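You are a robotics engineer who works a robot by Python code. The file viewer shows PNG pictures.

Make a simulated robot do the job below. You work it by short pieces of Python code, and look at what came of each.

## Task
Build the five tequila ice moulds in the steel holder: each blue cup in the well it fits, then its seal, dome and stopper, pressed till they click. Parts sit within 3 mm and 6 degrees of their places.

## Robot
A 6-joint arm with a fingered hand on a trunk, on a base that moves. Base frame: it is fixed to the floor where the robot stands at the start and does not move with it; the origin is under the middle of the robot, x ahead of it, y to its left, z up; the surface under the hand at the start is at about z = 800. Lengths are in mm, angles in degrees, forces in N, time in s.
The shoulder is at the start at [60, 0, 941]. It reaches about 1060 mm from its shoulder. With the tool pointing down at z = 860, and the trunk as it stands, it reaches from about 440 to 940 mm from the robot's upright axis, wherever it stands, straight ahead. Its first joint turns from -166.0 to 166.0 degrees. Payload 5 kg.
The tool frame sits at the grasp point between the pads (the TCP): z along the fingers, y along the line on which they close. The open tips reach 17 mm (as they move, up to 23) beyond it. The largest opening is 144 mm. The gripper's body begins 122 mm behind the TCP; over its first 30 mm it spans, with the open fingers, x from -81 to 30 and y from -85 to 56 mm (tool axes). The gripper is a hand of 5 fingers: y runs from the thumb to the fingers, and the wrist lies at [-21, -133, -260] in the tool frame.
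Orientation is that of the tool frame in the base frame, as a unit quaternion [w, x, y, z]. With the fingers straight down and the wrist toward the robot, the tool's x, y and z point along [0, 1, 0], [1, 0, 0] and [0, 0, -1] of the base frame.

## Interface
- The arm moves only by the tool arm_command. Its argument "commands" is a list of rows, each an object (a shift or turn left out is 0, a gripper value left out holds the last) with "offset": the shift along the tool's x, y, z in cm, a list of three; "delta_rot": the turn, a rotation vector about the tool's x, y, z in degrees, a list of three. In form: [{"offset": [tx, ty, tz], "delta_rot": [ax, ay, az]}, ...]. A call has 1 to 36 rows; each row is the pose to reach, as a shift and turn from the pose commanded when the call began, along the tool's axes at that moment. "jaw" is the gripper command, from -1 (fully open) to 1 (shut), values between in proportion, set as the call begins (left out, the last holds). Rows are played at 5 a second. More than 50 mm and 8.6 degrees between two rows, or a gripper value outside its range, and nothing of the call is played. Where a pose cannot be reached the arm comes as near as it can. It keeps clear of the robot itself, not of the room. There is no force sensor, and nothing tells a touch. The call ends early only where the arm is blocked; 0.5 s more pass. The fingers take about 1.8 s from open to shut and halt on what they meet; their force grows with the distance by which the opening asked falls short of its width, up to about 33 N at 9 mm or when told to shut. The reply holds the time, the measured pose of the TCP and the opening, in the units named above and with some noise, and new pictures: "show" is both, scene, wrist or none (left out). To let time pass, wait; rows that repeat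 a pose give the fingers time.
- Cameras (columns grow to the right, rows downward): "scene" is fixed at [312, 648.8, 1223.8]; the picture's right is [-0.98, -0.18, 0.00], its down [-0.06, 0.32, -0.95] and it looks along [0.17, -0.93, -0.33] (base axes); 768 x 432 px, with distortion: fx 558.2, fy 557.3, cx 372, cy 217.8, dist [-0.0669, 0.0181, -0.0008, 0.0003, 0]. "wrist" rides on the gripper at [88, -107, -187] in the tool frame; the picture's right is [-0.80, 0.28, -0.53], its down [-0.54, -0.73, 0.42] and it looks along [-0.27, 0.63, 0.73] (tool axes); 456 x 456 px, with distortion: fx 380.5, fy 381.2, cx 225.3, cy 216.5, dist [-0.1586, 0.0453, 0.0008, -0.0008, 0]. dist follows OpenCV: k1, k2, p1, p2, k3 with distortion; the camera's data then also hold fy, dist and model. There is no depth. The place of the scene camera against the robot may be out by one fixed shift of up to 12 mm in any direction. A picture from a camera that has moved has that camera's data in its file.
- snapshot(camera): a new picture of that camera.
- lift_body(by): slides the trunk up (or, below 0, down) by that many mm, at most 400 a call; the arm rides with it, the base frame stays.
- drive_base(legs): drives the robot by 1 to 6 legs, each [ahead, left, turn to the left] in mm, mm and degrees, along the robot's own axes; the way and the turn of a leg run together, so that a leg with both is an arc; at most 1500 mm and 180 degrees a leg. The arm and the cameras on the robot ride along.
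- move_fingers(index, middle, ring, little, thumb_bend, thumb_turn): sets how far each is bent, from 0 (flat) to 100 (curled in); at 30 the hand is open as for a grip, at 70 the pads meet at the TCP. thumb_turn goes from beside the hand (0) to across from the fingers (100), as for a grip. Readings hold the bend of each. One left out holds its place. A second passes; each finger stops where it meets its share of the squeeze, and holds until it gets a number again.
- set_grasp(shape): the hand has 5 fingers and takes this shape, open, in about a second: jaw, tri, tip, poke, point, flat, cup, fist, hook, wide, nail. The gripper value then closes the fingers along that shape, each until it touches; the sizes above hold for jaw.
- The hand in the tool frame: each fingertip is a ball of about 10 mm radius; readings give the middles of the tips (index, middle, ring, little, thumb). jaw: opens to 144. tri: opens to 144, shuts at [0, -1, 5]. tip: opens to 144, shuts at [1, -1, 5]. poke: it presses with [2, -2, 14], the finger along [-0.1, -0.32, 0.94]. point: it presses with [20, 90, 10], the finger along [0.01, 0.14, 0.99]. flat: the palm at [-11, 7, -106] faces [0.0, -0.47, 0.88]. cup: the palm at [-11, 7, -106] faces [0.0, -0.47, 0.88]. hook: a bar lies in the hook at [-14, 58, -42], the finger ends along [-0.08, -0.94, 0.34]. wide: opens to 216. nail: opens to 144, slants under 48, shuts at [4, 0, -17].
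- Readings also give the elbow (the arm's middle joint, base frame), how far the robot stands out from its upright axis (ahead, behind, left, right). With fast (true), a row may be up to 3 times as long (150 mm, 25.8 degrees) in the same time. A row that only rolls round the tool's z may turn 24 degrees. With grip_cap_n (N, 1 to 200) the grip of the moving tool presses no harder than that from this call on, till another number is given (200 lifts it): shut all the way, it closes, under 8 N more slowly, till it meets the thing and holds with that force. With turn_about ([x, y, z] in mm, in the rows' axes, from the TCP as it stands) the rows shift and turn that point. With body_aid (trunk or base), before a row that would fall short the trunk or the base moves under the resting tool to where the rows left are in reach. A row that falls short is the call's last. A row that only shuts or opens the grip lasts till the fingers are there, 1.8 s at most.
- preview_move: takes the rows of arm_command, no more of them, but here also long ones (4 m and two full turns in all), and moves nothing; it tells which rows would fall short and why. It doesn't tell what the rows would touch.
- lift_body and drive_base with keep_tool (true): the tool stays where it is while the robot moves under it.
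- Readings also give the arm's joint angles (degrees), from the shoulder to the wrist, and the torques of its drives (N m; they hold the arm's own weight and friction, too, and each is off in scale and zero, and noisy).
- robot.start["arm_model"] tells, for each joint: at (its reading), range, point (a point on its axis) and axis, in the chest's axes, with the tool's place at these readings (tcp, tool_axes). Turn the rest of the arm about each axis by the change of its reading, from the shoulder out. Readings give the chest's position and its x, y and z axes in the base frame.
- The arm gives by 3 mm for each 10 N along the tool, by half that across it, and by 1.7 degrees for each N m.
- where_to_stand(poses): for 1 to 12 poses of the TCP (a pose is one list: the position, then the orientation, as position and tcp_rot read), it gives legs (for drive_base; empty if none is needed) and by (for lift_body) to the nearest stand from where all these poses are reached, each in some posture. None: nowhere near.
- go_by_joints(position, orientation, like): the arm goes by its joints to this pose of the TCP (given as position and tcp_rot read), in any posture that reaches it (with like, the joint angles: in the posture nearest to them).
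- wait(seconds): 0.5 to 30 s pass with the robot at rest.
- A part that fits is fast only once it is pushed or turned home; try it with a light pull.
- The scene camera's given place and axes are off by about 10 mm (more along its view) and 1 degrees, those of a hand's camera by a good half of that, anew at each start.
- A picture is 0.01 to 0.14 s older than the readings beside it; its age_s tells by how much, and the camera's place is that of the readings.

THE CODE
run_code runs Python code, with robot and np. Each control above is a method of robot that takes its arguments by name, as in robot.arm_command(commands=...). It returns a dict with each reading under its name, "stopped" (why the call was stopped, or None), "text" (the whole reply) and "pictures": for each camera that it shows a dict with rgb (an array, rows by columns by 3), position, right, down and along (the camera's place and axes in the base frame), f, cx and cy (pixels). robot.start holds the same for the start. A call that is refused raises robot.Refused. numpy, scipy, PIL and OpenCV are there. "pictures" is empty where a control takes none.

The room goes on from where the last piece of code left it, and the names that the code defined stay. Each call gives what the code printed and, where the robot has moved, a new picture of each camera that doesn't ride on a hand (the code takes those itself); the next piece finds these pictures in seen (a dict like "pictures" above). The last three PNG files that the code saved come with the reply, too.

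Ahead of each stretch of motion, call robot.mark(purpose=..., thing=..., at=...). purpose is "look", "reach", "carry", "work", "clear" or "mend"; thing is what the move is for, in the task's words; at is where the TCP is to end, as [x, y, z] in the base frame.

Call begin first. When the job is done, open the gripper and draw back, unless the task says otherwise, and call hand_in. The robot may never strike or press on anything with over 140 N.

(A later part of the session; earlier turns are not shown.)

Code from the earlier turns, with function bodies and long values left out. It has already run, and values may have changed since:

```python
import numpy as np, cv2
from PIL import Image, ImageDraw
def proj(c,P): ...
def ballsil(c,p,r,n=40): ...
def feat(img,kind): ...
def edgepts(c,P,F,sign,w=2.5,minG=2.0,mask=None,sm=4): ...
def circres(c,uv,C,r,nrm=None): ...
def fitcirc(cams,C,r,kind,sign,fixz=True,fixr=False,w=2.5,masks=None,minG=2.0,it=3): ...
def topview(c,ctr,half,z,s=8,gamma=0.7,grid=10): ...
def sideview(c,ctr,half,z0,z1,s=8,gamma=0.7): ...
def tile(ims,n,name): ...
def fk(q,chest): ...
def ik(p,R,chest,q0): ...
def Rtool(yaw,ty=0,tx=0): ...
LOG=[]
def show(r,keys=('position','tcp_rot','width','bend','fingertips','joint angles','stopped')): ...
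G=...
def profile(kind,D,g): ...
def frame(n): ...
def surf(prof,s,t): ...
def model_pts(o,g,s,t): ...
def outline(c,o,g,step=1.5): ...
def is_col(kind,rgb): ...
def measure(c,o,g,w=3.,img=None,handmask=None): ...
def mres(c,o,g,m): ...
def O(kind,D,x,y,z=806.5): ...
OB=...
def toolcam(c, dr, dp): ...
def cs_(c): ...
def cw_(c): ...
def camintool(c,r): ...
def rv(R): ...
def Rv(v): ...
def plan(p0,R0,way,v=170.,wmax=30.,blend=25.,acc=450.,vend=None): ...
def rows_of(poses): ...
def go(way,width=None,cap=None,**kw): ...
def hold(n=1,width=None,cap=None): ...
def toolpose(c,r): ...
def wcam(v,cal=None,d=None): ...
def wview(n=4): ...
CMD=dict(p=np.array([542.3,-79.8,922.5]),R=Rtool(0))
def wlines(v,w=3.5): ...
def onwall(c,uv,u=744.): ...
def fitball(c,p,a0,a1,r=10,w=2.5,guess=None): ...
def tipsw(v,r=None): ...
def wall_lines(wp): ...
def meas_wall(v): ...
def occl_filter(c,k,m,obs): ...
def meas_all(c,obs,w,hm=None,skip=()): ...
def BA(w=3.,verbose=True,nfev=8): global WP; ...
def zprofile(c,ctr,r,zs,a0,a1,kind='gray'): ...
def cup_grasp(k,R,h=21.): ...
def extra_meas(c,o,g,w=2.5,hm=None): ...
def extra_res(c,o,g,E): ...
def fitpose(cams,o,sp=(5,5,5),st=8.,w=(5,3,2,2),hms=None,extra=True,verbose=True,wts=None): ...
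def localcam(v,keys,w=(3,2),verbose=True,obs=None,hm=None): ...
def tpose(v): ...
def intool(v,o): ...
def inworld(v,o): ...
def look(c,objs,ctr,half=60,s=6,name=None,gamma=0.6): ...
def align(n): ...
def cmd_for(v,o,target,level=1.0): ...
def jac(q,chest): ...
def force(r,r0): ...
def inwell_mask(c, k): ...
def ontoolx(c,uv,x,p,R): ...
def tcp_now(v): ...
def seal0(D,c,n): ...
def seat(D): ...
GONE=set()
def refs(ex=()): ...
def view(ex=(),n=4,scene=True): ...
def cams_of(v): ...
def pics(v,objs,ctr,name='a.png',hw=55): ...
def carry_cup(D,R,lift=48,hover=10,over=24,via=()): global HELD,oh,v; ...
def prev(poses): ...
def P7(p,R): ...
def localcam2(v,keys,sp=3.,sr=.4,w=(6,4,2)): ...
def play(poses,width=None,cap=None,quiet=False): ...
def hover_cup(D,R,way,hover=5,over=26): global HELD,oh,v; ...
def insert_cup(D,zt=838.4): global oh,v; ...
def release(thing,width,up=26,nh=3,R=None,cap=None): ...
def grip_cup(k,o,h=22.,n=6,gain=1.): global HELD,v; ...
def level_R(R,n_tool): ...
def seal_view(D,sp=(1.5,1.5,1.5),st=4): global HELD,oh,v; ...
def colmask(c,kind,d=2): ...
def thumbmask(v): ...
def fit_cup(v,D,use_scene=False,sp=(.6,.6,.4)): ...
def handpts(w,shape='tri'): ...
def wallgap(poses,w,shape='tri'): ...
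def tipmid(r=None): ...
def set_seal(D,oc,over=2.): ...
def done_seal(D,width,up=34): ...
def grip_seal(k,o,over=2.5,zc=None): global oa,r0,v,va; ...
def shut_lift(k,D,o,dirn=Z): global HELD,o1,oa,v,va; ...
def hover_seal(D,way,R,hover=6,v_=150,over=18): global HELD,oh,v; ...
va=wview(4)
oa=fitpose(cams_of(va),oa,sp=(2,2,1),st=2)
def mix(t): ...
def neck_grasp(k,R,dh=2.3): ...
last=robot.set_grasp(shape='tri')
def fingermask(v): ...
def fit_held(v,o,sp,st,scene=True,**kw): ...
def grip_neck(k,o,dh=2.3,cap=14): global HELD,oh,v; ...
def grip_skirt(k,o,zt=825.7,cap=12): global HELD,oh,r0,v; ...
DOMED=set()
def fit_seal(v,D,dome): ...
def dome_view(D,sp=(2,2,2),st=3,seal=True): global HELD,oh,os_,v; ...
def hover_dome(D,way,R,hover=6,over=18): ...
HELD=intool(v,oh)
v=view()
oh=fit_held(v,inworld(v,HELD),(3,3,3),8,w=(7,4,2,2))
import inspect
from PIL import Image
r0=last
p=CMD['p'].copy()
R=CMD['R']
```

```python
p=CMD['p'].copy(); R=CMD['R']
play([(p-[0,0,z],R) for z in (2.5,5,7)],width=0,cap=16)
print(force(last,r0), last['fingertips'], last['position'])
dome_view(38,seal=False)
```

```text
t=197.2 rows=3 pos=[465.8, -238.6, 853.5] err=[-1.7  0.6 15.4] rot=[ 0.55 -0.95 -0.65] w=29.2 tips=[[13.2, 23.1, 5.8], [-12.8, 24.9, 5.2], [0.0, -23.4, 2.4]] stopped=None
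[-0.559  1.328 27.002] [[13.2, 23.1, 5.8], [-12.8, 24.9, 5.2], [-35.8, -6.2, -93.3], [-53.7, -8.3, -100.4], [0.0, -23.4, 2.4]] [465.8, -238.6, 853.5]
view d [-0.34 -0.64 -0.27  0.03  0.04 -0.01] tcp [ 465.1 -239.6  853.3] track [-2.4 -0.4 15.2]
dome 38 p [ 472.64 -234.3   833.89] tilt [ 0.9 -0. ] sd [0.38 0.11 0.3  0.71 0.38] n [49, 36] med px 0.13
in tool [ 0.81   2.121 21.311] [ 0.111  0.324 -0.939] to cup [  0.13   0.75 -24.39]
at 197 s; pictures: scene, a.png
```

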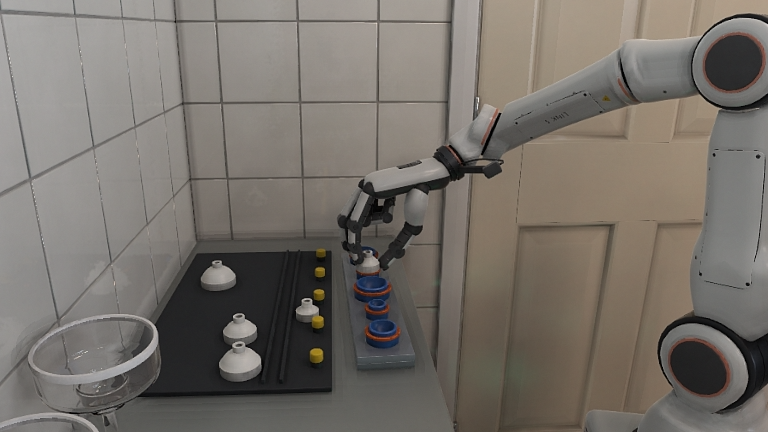

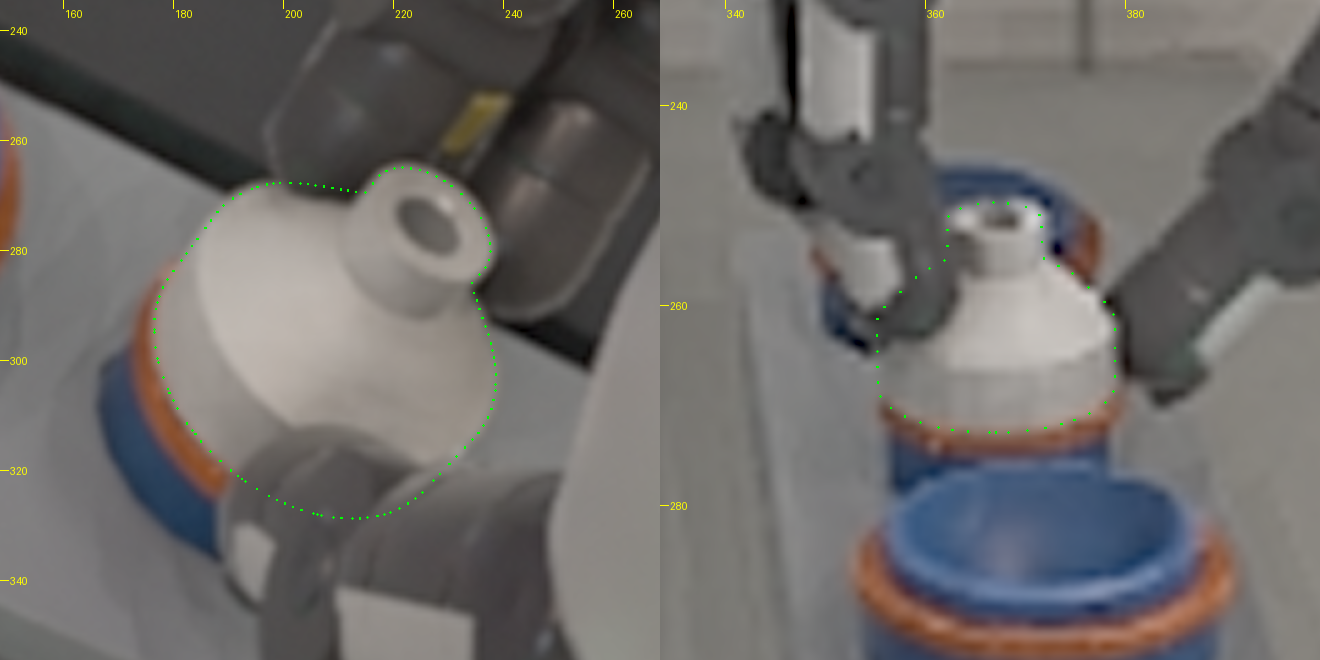

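```python
p=CMD['p'].copy(); R=CMD['R']
robot.mark(purpose='work',thing='dome (38 mm): light pull to check the click',at=(p+[0,0,22]).round().tolist())
play([(p+[0,0,z],R) for z in (7,14,19,22)],width=0,cap=8)
print(force(last,r0), last['fingertips'], last['position'])
dome_view(38,seal=False)
```

```text
t=198.5 rows=4 pos=[466.0, -239.2, 859.5] err=[-1.5  0.  -0.6] rot=[-0.01  0.09 -0.07] w=26.8 tips=[[13.6, 22.1, 5.7], [-13.1, 23.7, 6.0], [0.1, -24.1, 3.2]] stopped=None
[ 0.533  1.6   -3.917] [[13.6, 22.1, 5.7], [-13.1, 23.7, 6.0], [-35.8, -6.2, -93.3], [-53.7, -8.3, -100.4], [0.1, -24.1, 3.2]] [466.0, -239.2, 859.5]
view d [-0.15 -0.58  0.11  0.04  0.03 -0.03] tcp [ 465.7 -240.   859.3] track [-1.8 -0.7 -0.7]
dome 38 p [ 472.44 -234.48  837.55] tilt [ 0.6 -0.1] sd [0.33 0.11 0.28 0.63 0.39] n [55, 39] med px 0.09
in tool [ 0.943  1.182 23.404] [ 0.107  0.3   -0.948] to cup [  0.33   0.93 -28.05]
at 198 s; pictures: scene, a.png
```

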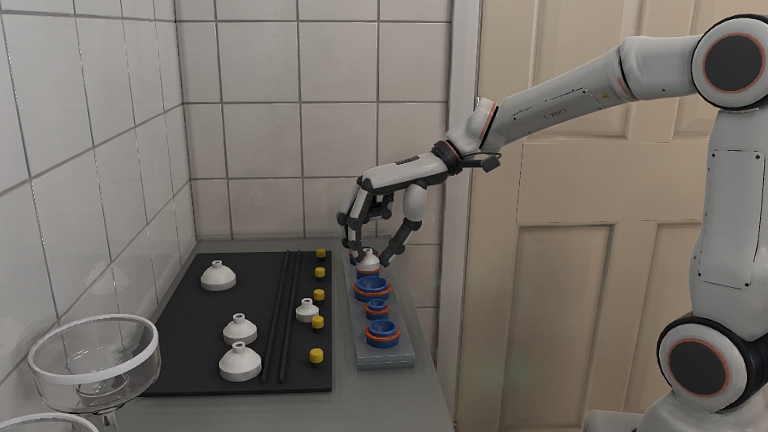

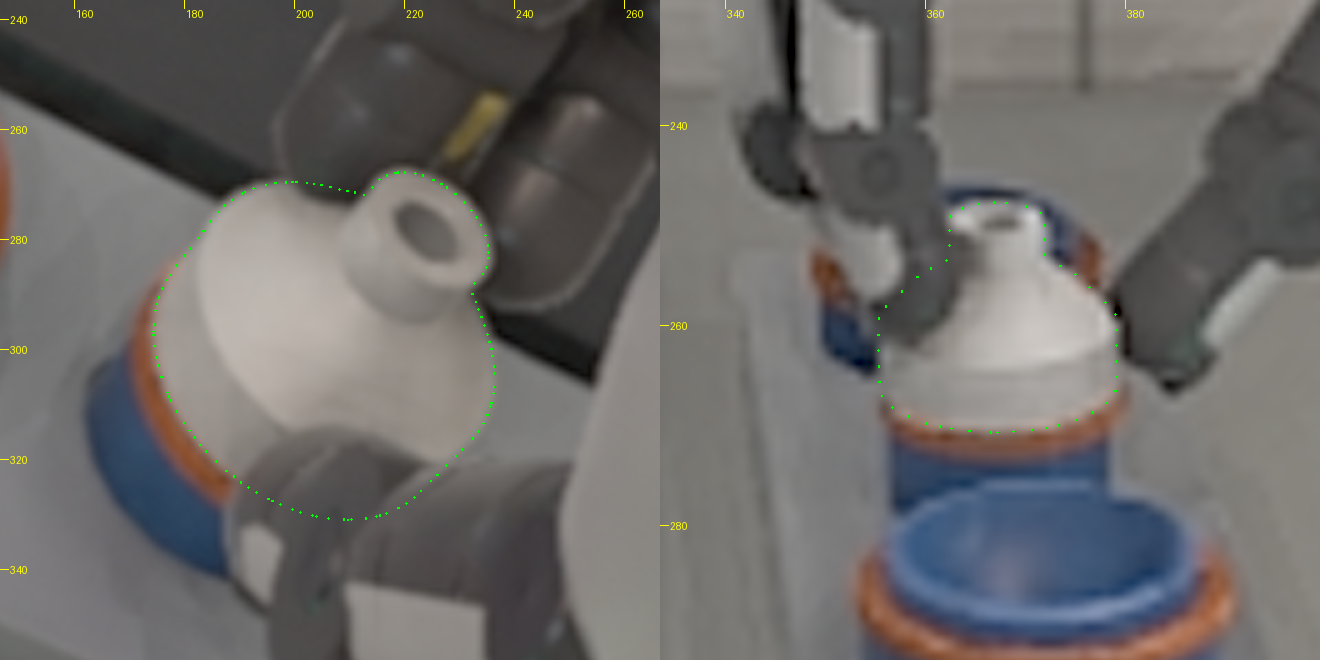

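```python
import os
print(len(LOG), type(LOG[0]) if LOG else None)
fs=sorted(os.listdir('pics')); print(len(fs),fs[:5],fs[-5:])
print(va.keys(), va['r']['shape'], va['r']['width'], va['r']['fingertips'], oa['D'])
for e in LOG:
    r=e if isinstance(e,dict) else None
    if r and r.get('shape') in('nail','tip'):
        print(r['time_s'],r['shape'],r['width'],r['position'],r['fingertips'][0],r['fingertips'][1],r['fingertips'][4],r['bend'])
Image.fromarray(np.clip(wcam(va)['rgb'],0,255).astype(np.uint8)).resize((1368,1368),Image.LANCZOS).save('b.png')
```

```text
109 <class 'tuple'>
1764 ['000_scene.json', '000_scene.png', '000_wrist.json', '000_wrist.png', '001_scene.json'] ['997_scene.png', '998_scene.json', '998_scene.png', '999_scene.json', '999_scene.png']
dict_keys(['position', 'right', 'down', 'along', 'f', 'cx', 'cy', 'fy', 'dist', 'model', 'age_s', 'rgb', 'spread', 'r', 'tp', 'tR', 'cmd', 'd']) nail 35.7 [[3.1, 27.7, -16.1], [-12.2, -3.4, -80.4], [-35.6, -8.1, -89.7], [-51.6, -9.2, -97.7], [3.5, -28.2, -18.0]] 38
at 198 s; pictures: b.png
```

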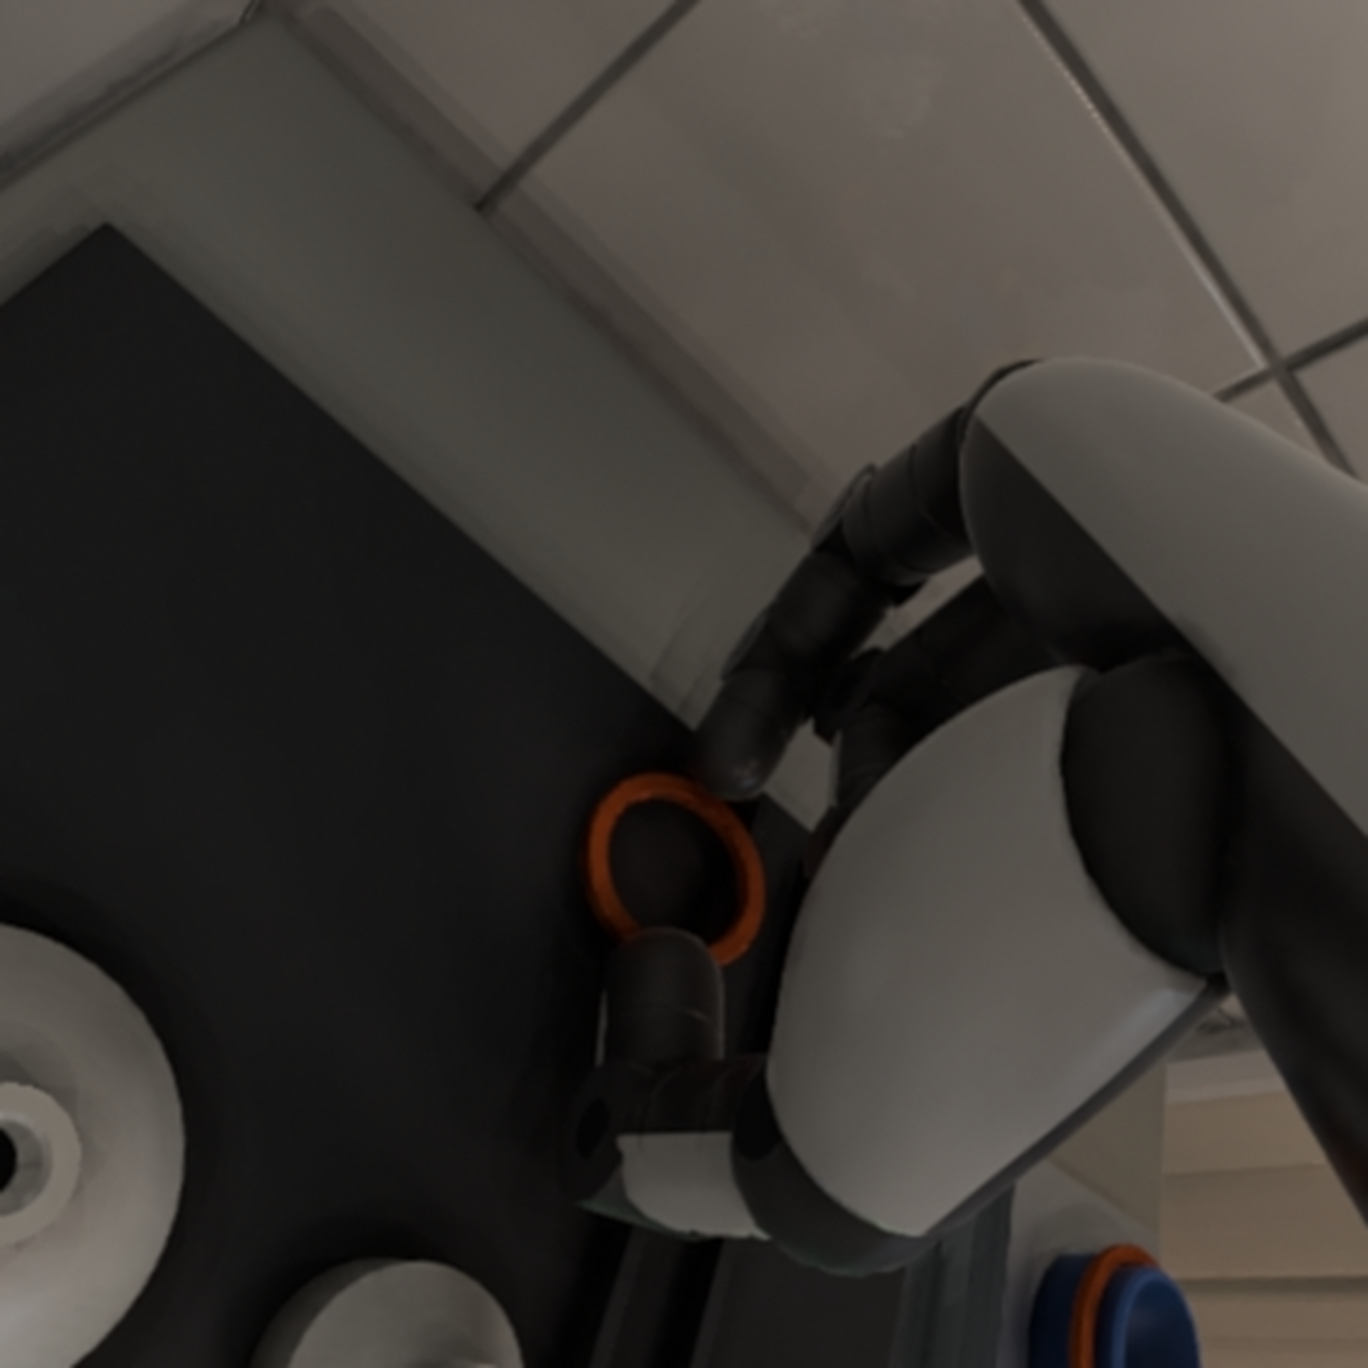

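```python
p=CMD['p'].copy(); R=CMD['R']
robot.mark(purpose='work',thing='mould (38 mm): seat it again after the pull',at=(p-[0,0,7]).round().tolist())
play([(p-[0,0,z],R) for z in (3,6,7.5)]); print(force(last,r0))
dome_view(38,seal=False)
OB['d38']=dict(oh); DOMED.add(38)
```

```text
t=199.3 rows=3 pos=[466.5, -239.3, 854.4] err=[-1.  -0.1  1.8] rot=[-0.06 -0.18 -0.01] w=27.7 tips=[[12.9, 23.4, 5.9], [-11.5, 24.2, 6.0], [0.1, -24.1, 3.2]] stopped=None
[-1.072  2.732  6.641]
view d [ 0.03 -0.34  0.71  0.06  0.02 -0.06] tcp [ 466.1 -239.7  855.3] track [-1.4 -0.5  2.7]
dome 38 p [ 472.72 -234.37  834.15] tilt [ 1.  -0.5] sd [0.35 0.1  0.29 0.63 0.4 ] n [53, 39] med px 0.12
in tool [ 0.972  1.112 22.775] [ 0.096  0.31  -0.946] to cup [  0.05   0.82 -24.65]
at 199 s; pictures: scene, a.png
```

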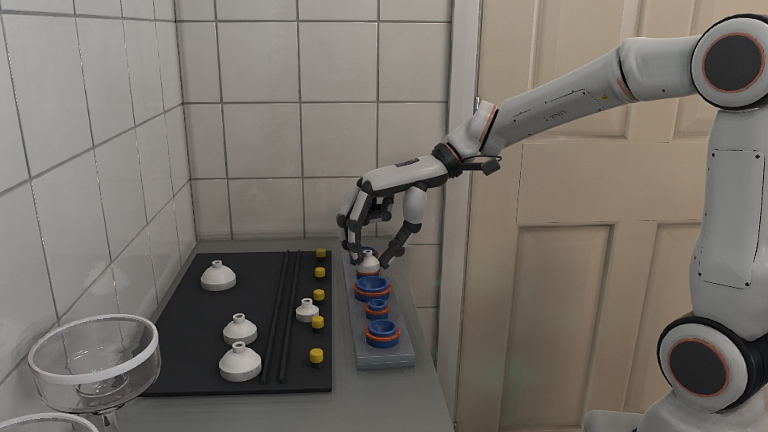

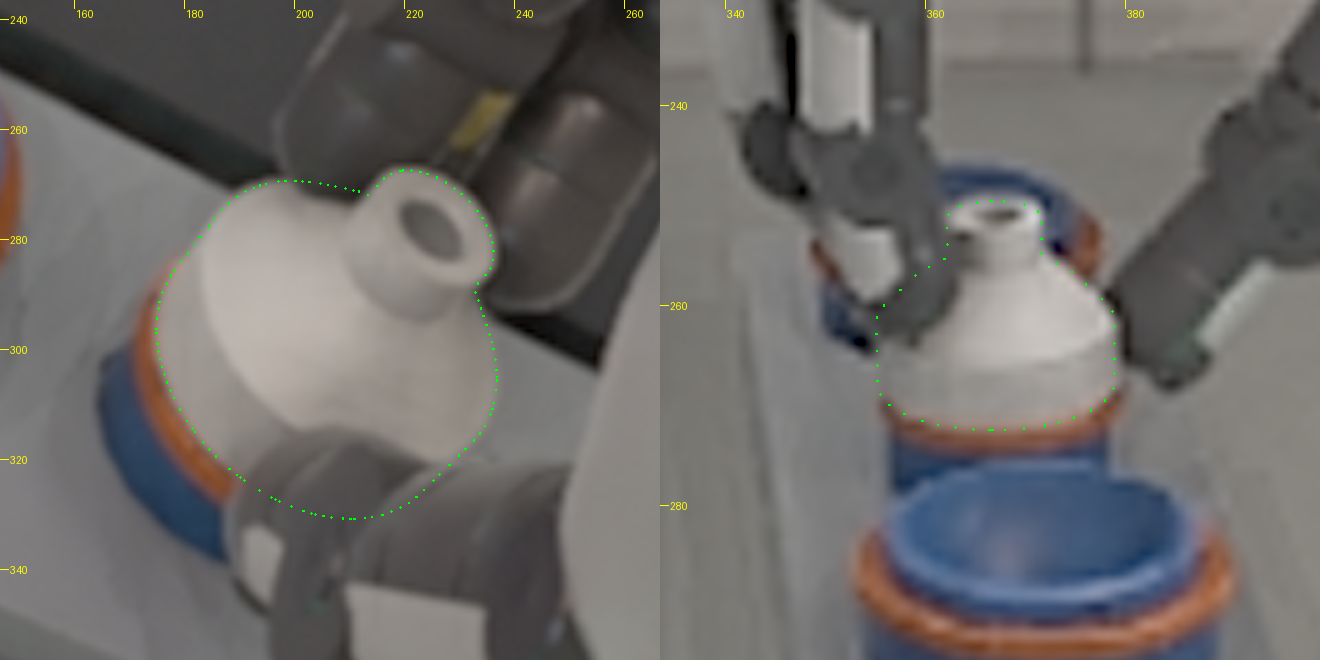

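```python
p=CMD['p'].copy(); R=CMD['R']
Rt=Rtool(15.5,0,-2)
p1=np.array([480,-222,900.])
robot.mark(purpose='clear',thing='dome (38 mm)',at=p1.tolist())
play([(p+[0,0,1],R)]*2+plan(p+[0,0,1],R,[(p+[0,0,26],R),(p1,Rt)],v=140,blend=12),width=52,cap=8)
o=OB['d32']; H=16+G['dome_h']
ph=o['p']+[0,0,H-3+5+17]-Rt@np.array([1,0.5,0])
robot.mark(purpose='reach',thing='dome (32 mm)',at=(ph-[0,0,17]).round().tolist())
last=robot.set_grasp(shape='tip'); print(last['fingertips'])
go([(ph+[0,0,22],Rt),(ph,Rt)],width=32,v=130,blend=20)
v=view(ex=['d32']); o1=fit_held(v,o,(2,2,.5),1); print(intool(v,o1)['p'],tipmid())
pics(v,[o1],o1['p']+[0,0,25],hw=60)
```

```text
t=202.1 rows=7 pos=[479.1, -222.7, 901.8] err=[-0.9 -0.7  1.8] rot=[-0.06  0.28 -0.39] w=50.9 tips=[[12.4, 35.7, 5.7], [-12.0, 35.9, 5.7], [0.3, -37.9, 5.3]] stopped=None
[[0.4, 82.1, 4.7], [-12.7, -6.1, -61.6], [-36.4, -9.5, -79.4], [-51.9, -11.4, -88.2], [0.4, -81.4, 3.7]]
t=205.9 rows=8 pos=[538.1, -97.8, 854.1] err=[-1.2  0.5  0.4] rot=[ 0.03  0.21 -0.38] w=30.8 tips=[[0.3, 25.7, 6.2], [-11.7, -5.8, -67.7], [-0.1, -27.1, 3.9]] stopped=None
view d [ 0.08 -0.26  0.07  0.07 -0.03  0.09] tcp [538.4 -98.3 854.3] track [-0.9 -0.   0.6]
dome 32 p [539.31 -97.2  807.45] tilt [0.4 0.1] sd [0.22 0.12 0.32 0.43 0.42] n [69, 36] med px 0.12
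[ 0.644 -0.405 46.818] [ 0.1  -0.7   5.05]
at 206 s; pictures: scene, a.png
```

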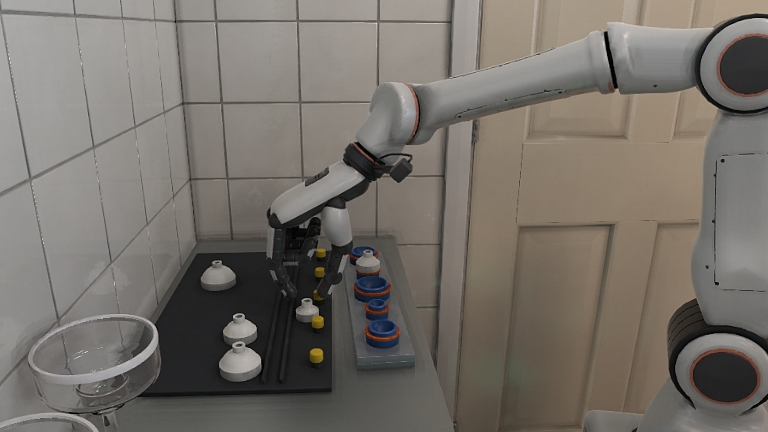

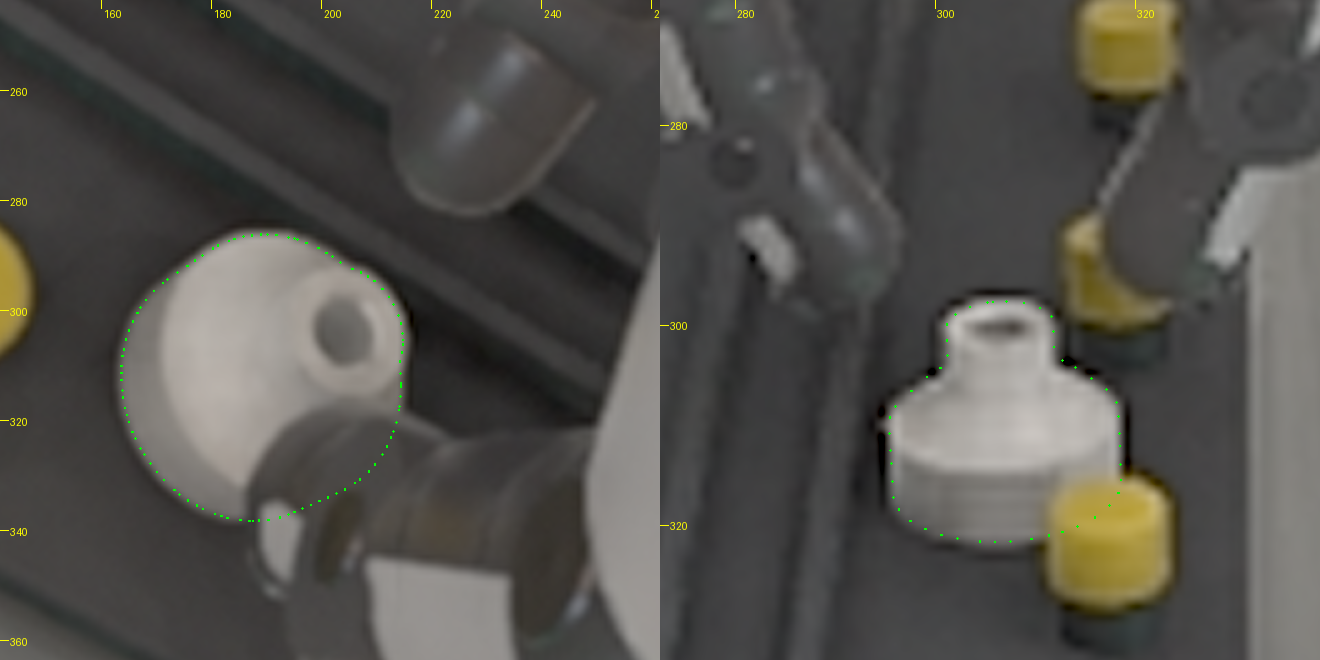

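```python
def tipover(v,ctr,name='b.png',hw=(55,26),rr=(10,10.5),objs=()):
    p,R=tpose(v); T=np.array(v['r']['fingertips']); ims=[]
    for c,h in zip((wcam(v),cs_(v['S'])),hw):
        uv=proj(c,np.array([ctr]))[0]; x0,y0=int(round(uv[0]-h)),int(round(uv[1]-h)); s=660/(2*h)
        a=np.clip(c['rgb'],0,255); a=255*(a/255)**0.6
        im=Image.fromarray(a.astype(np.uint8)).crop((x0,y0,x0+2*h,y0+2*h)).resize((660,660),Image.BICUBIC); d=ImageDraw.Draw(im)
        for t,r in zip((T[0],T[4]),rr):
            for q in ballsil(c,R@t+p,r):
                x,y=(q[0]-x0+.5)*s,(q[1]-y0+.5)*s; d.ellipse([x-1,y-1,x+1,y+1],fill=(255,0,0))
        ims.append(im)
    out=Image.new('RGB',(1320,660)); out.paste(ims[0],(0,0)); out.paste(ims[1],(660,0)); out.save(name)
    print('tips world',(T[[0,4]]@R.T+p).round(1))
tipover(v,o1['p']+[0,0,35])
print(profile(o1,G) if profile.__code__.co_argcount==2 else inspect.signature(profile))
```

```text
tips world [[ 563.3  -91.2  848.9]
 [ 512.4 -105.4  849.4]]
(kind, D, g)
at 206 s; pictures: b.png
```

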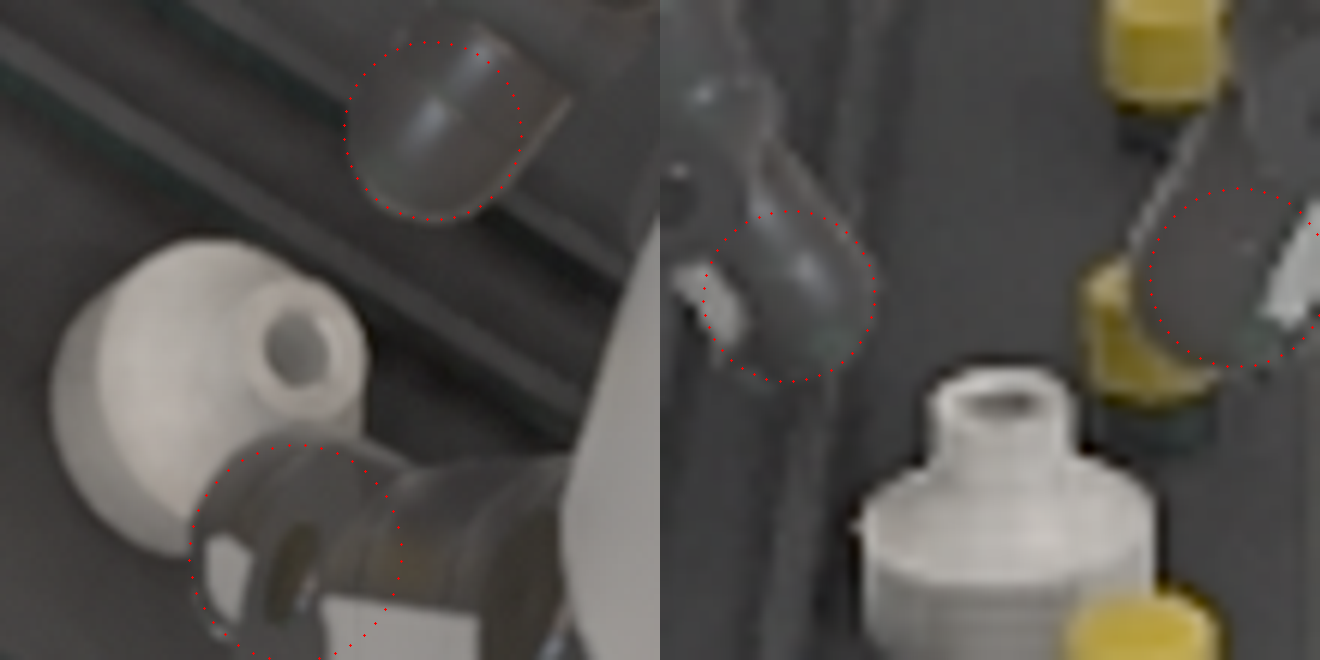

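```python
print(np.round(profile('dome',32,G),1))
def pinch_at(k,o,zc,cap=5,yoff=1.0):
    """lower the open pinch so that the ball centres are at height zc around o's axis, then close"""
    global v,HELD,oh,r0
    R=CMD['R']; r0=last; m=tipmid(v['r'])*[0.5,1,1]+[0.1,yoff,0]
    tg=np.r_[o['p'][:2],zc]-R@m; d=tg-tcp_now(v); print('move',d.round(1))
    p=CMD['p']+[d[0],d[1],0]
    play([(p+[0,0,z*d[2]],R) for z in (.2,.6,.9,1)]); print(force(last,r0))
    v=view(ex=[k],scene=False); o=fit_held(v,o,(1,1,.4),1,scene=False); tg=np.r_[o['p'][:2],zc]-R@m; e=tg-tcp_now(v); print('left',e.round(1))
    play([(CMD['p']+e*[.7,.7,.8],R)]*2,width=0,cap=cap); print(force(last,r0))
    v=view(ex=[k]); oh=fit_held(v,o,(2,2,.5),1.5); HELD=intool(v,oh); print(HELD['p'],HELD['n']); GONE.add(k)
pinch_at('d32',o1,o1['p'][2]+16+G['dome_h']-3.7)
tipover(v,oh['p']+[0,0,24],hw=(45,22),rr=(10,11))
```

```text
[[17.3  0. ]
 [17.3 11.6]
 [13.1 15.9]
 [ 8.  19.2]
 [ 8.  27.2]]
move [  0.5   0.8 -18.2]
t=206.9 rows=4 pos=[538.0, -96.5, 836.9] err=[-1.8  1.   1.5] rot=[ 0.03  0.21 -0.38] w=30.7 tips=[[0.3, 25.7, 6.2], [-11.7, -5.8, -67.7], [-0.1, -27.1, 3.9]] stopped=None
[ 3.462 -0.584 -1.509]
view d [ 0.25 -0.09  0.14  0.1   0.    0.04] tcp [538.3 -96.7 836.7] track [-1.6  0.7  1.3]
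dome 32 p [539.24 -97.12 807.62] tilt [ 0.3 -0.2] sd [0.27 0.13 0.34 0.43 0.41] n [64] med px 0.14
left [ 0.6 -0.7 -0.7]
t=208.6 rows=2 pos=[539.1, -96.6, 835.5] err=[-1.1  1.3  0.6] rot=[ 0.03  0.21 -0.38] w=14.7 tips=[[1.0, 14.9, 5.4], [-11.7, -5.0, -76.5], [0.3, -18.2, 3.8]] stopped=None
[-0.028 -0.195  1.051]
view d [ 0.21 -0.29  0.11  0.08 -0.03  0.04] tcp [539.3 -97.7 836. ] track [-0.9  0.3  1.1]
dome 32 p [539.15 -97.25 807.62] tilt [0.4 0.1] sd [0.26 0.13 0.36 0.57 0.46] n [50, 26] med px 0.13
[ 0.344 -1.012 28.378] [ 0.004  0.04  -0.999]
tips world [[ 553.6  -92.7  831.1]
 [ 521.8 -102.1  831.6]]
at 209 s; pictures: scene, b.png
```

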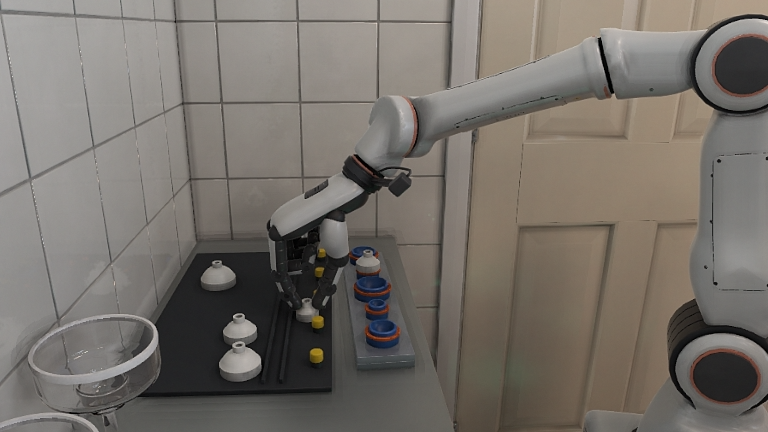

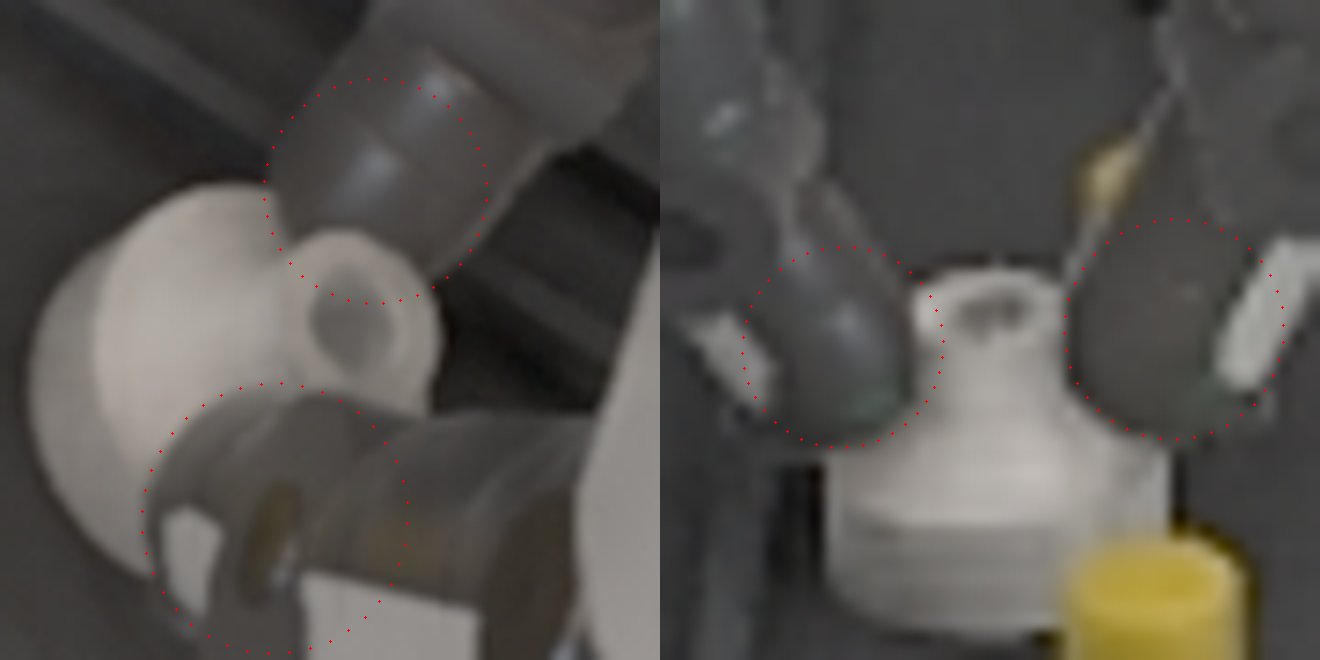

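```python
p=CMD['p'].copy(); R=CMD['R']
robot.mark(purpose='carry',thing='dome (32 mm) to its cup',at=(OB['c32']['p']+[0,0,53]).round().tolist())
play([(p+[0,0,z],R) for z in (2,7,15,25)])
v=view(); oh=fit_held(v,inworld(v,HELD),(3,3,3),6); HELD=intool(v,oh); print(HELD['p'],HELD['n'])
pics(v,[oh],oh['p']+[0,0,18],hw=50)
```

```text
t=209.9 rows=4 pos=[540.4, -97.4, 861.7] err=[0.2 0.5 1.8] rot=[ 0.03  0.21 -0.38] w=14.6 tips=[[1.0, 14.9, 5.4], [-11.8, -2.8, -81.6], [0.3, -18.2, 3.8]] stopped=None
view d [-0.2   0.32 -0.38  0.12 -0.03  0.03] tcp [540.  -97.5 861. ] track [-0.2  0.4  1.1]
dome 32 p [540.24 -96.95 831.89] tilt [ 0.7 -0.2] sd [0.29 0.13 0.45 0.64 0.47] n [50, 39] med px 0.12
[ 0.373 -0.651 29.066] [-0.003  0.045 -0.999]
at 210 s; pictures: scene, a.png
```

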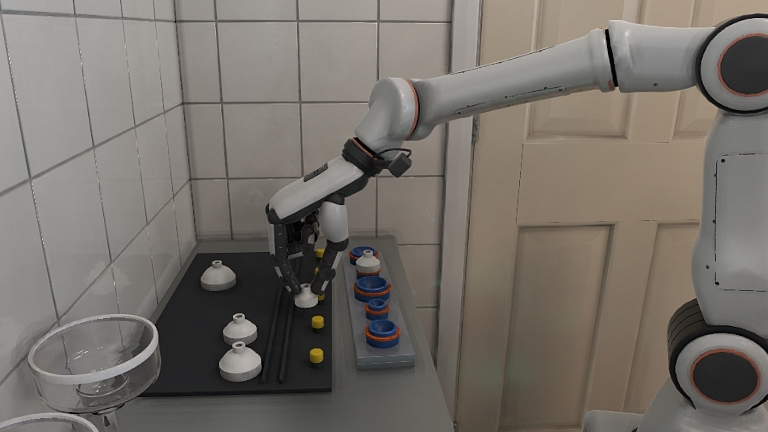

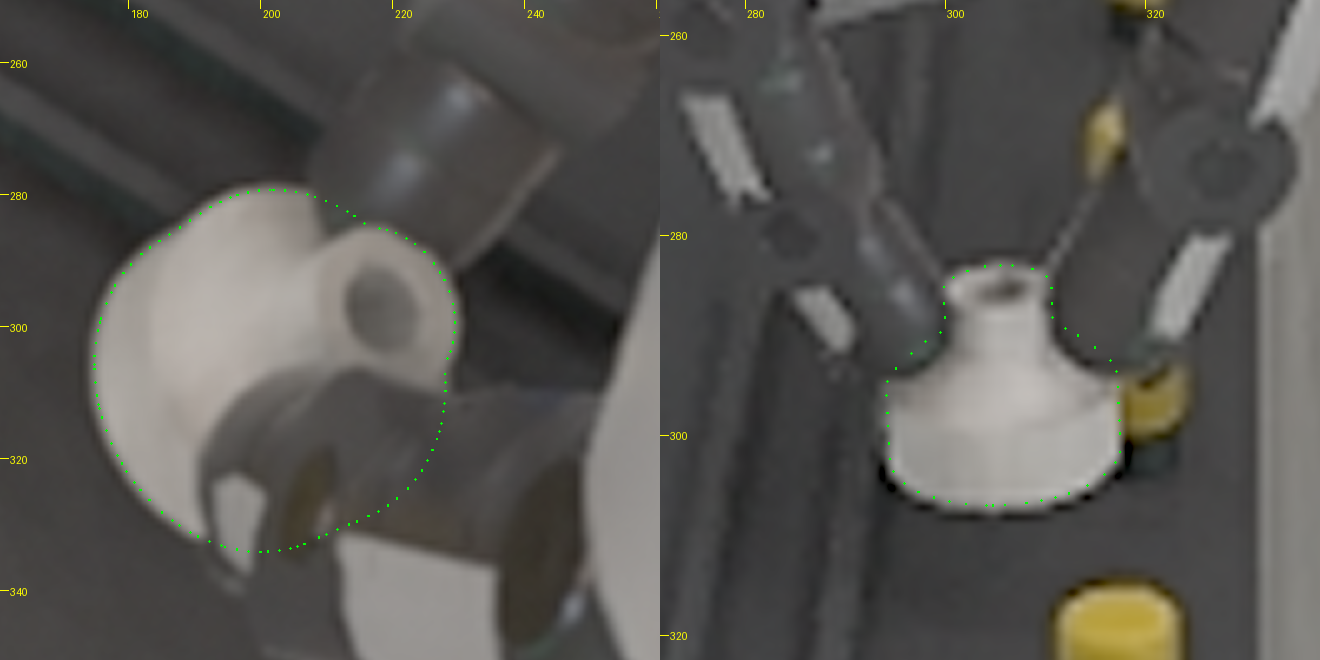

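```python
print({k:OB[k]['p'].round(1) for k in OB if k[0] in 'cw'})
p=CMD['p'].copy()
hover_dome(32,[(p+[-8,0,22],CMD['R'])],CMD['R'],hover=4,over=12)
```

```text
{'c56': array([ 453.3, -167.1,  809.5]), 'c38': array([ 472.8, -233.5,  809.5]), 'c44': array([414.1, -34.8, 809.5]), 'c32': array([ 433.7, -101. ,  809.5]), 'c50': array([ 492.4, -299.3,  809.5]), 'w44': array([414.1, -34.8, 818.7]), 'w32': array([ 433.7, -101. ,  818.7]), 'w56': array([ 453.3, -167.1,  818.7]), 'w38': array([ 472.8, -233.5,  818.7]), 'w50': array([ 492.4, -299.3,  818.7])}
t=211.5 rows=6 pos=[434.5, -100.5, 871.3] err=[0.1 0.9 0.3] rot=[-0.06  0.28 -0.3 ] w=14.6 tips=[[1.0, 14.9, 5.4], [-11.8, -2.8, -81.6], [0.3, -18.2, 3.8]] stopped=None
view d [-0.05 -0.65  0.37  0.05 -0.08 -0.04] tcp [ 434.3 -101.6  871.5] track [-0.1 -0.2  0.5]
dome 32 p [ 434.65 -101.38  842.28] tilt [0.6 0.5] sd [0.27 0.13 0.42 0.64 0.5 ] n [47, 39] med px 0.11
in tool [ 0.141 -0.777 29.191] [ 0.005  0.053 -0.999] to cup [ -0.94   0.42 -32.78]
seal 32 p [ 432.93 -100.07  830.09] tilt [-0.   0.1] sd [0.13 0.11 0.16 0.29 0.29] n [56, 104] med px 0.14
at 211 s; pictures: scene, a.png
```

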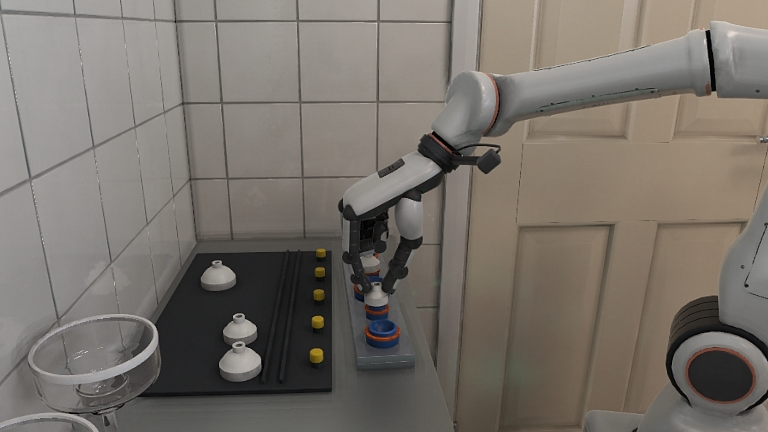

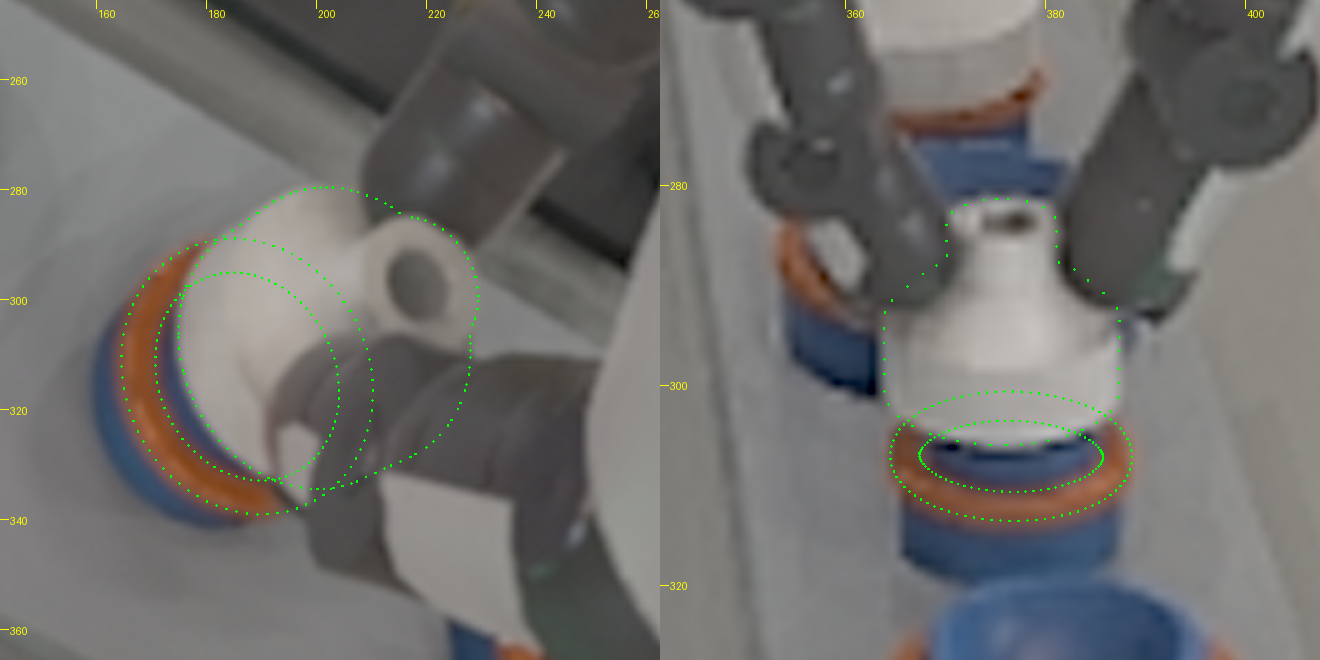

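```python
def lower_dome(D,xy,zb=834.6,gain=1.15):
    global r0
    r0=last; R=CMD['R']; d=np.r_[xy,zb]-oh['p']; print('move',d.round(1))
    p=CMD['p']+[gain*d[0],gain*d[1],0]
    play([(p+[0,0,z*d[2]],R) for z in (.1,.3,.65,1)]); print('force',force(last,r0).round(1))
    dome_view(D,seal=False)
lower_dome(32,(433.1,-100.5))
```

```text
move [-1.6  0.9 -7.7]
t=213.2 rows=4 pos=[431.6, -99.8, 864.0] err=[-1.   0.6  0.7] rot=[-0.06  0.28 -0.3 ] w=14.6 tips=[[1.0, 14.9, 5.4], [-11.8, -2.8, -81.6], [0.3, -18.2, 3.8]] stopped=None
force [-1.5 -0.2  2.8]
view d [-0.2  -0.08  0.31  0.04 -0.06 -0.02] tcp [431.3 -99.9 864.2] track [-1.3  0.5  0.9]
dome 32 p [ 431.72 -100.13  835.68] tilt [0.  1.6] sd [0.27 0.13 0.41 0.63 0.48] n [44, 41] med px 0.09
in tool [-0.292 -0.846 28.507] [ 0.026  0.049 -0.998] to cup [  1.99  -0.83 -26.18]
at 213 s; pictures: scene, a.png
```

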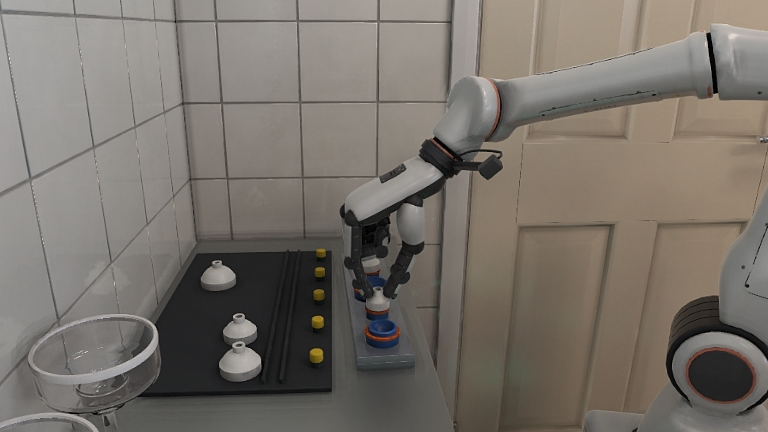

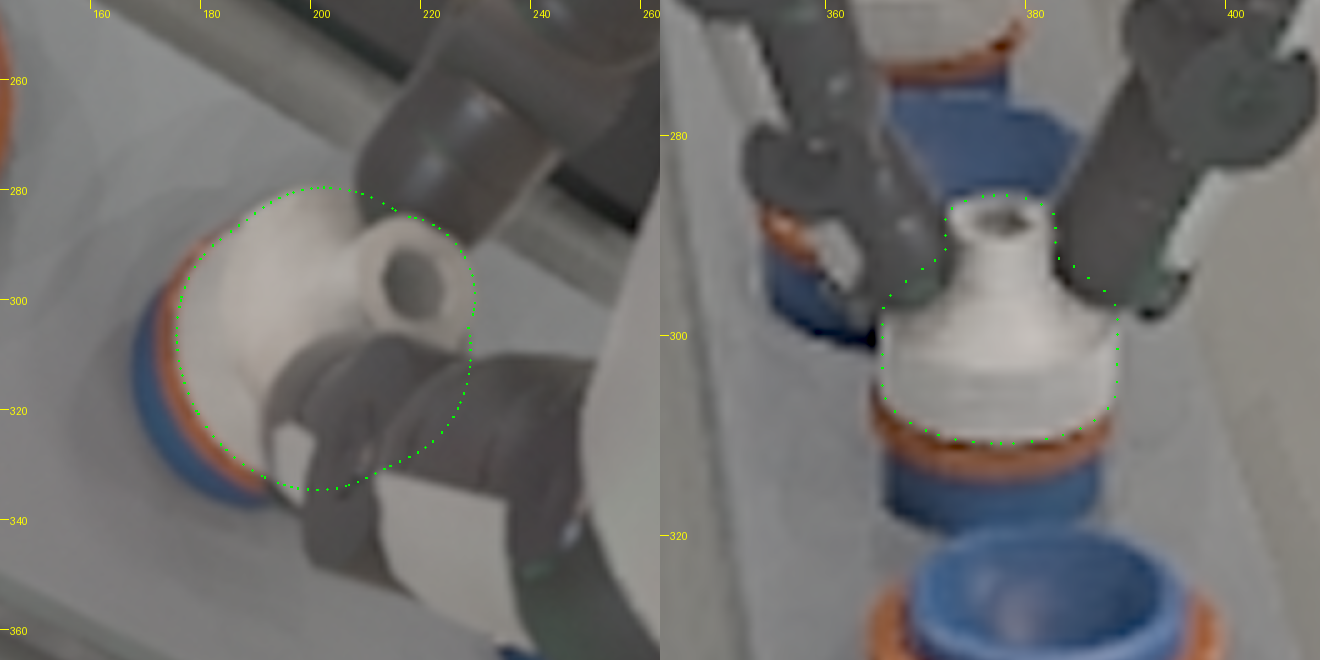

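```python
p=CMD['p'].copy(); R=CMD['R']
robot.mark(purpose='work',thing='dome (32 mm): press till it clicks',at=(p-[0,0,3]).round().tolist())
P_FREE=p.copy()
play([(p+[1.2,-0.3,-z],R) for z in (1.5,5,9,12)],width=0,cap=10); print('force',force(last,r0).round(1))
dome_view(32,seal=False)
```

```text
t=214.5 rows=4 pos=[434.1, -100.7, 861.9] err=[ 0.3  0.  10.6] rot=[-0.17 -0.06 -0.39] w=13.2 tips=[[0.6, 14.9, 6.6], [-12.1, -4.5, -76.8], [0.2, -19.6, 4.0]] stopped=None
force [-3.8 -0.7 23.1]
view d [-0.51 -0.33 -0.54  0.09 -0.02 -0.01] tcp [ 433.4 -101.1  861.3] track [-0.4 -0.4 10. ]
dome 32 p [ 432.86 -100.64  833.87] tilt [0.9 0.3] sd [0.3  0.13 0.44 0.65 0.51] n [43, 35] med px 0.13
in tool [ 0.647 -1.625 27.347] [-0.004  0.062 -0.998] to cup [  0.85  -0.32 -24.37]
at 214 s; pictures: scene, a.png
```

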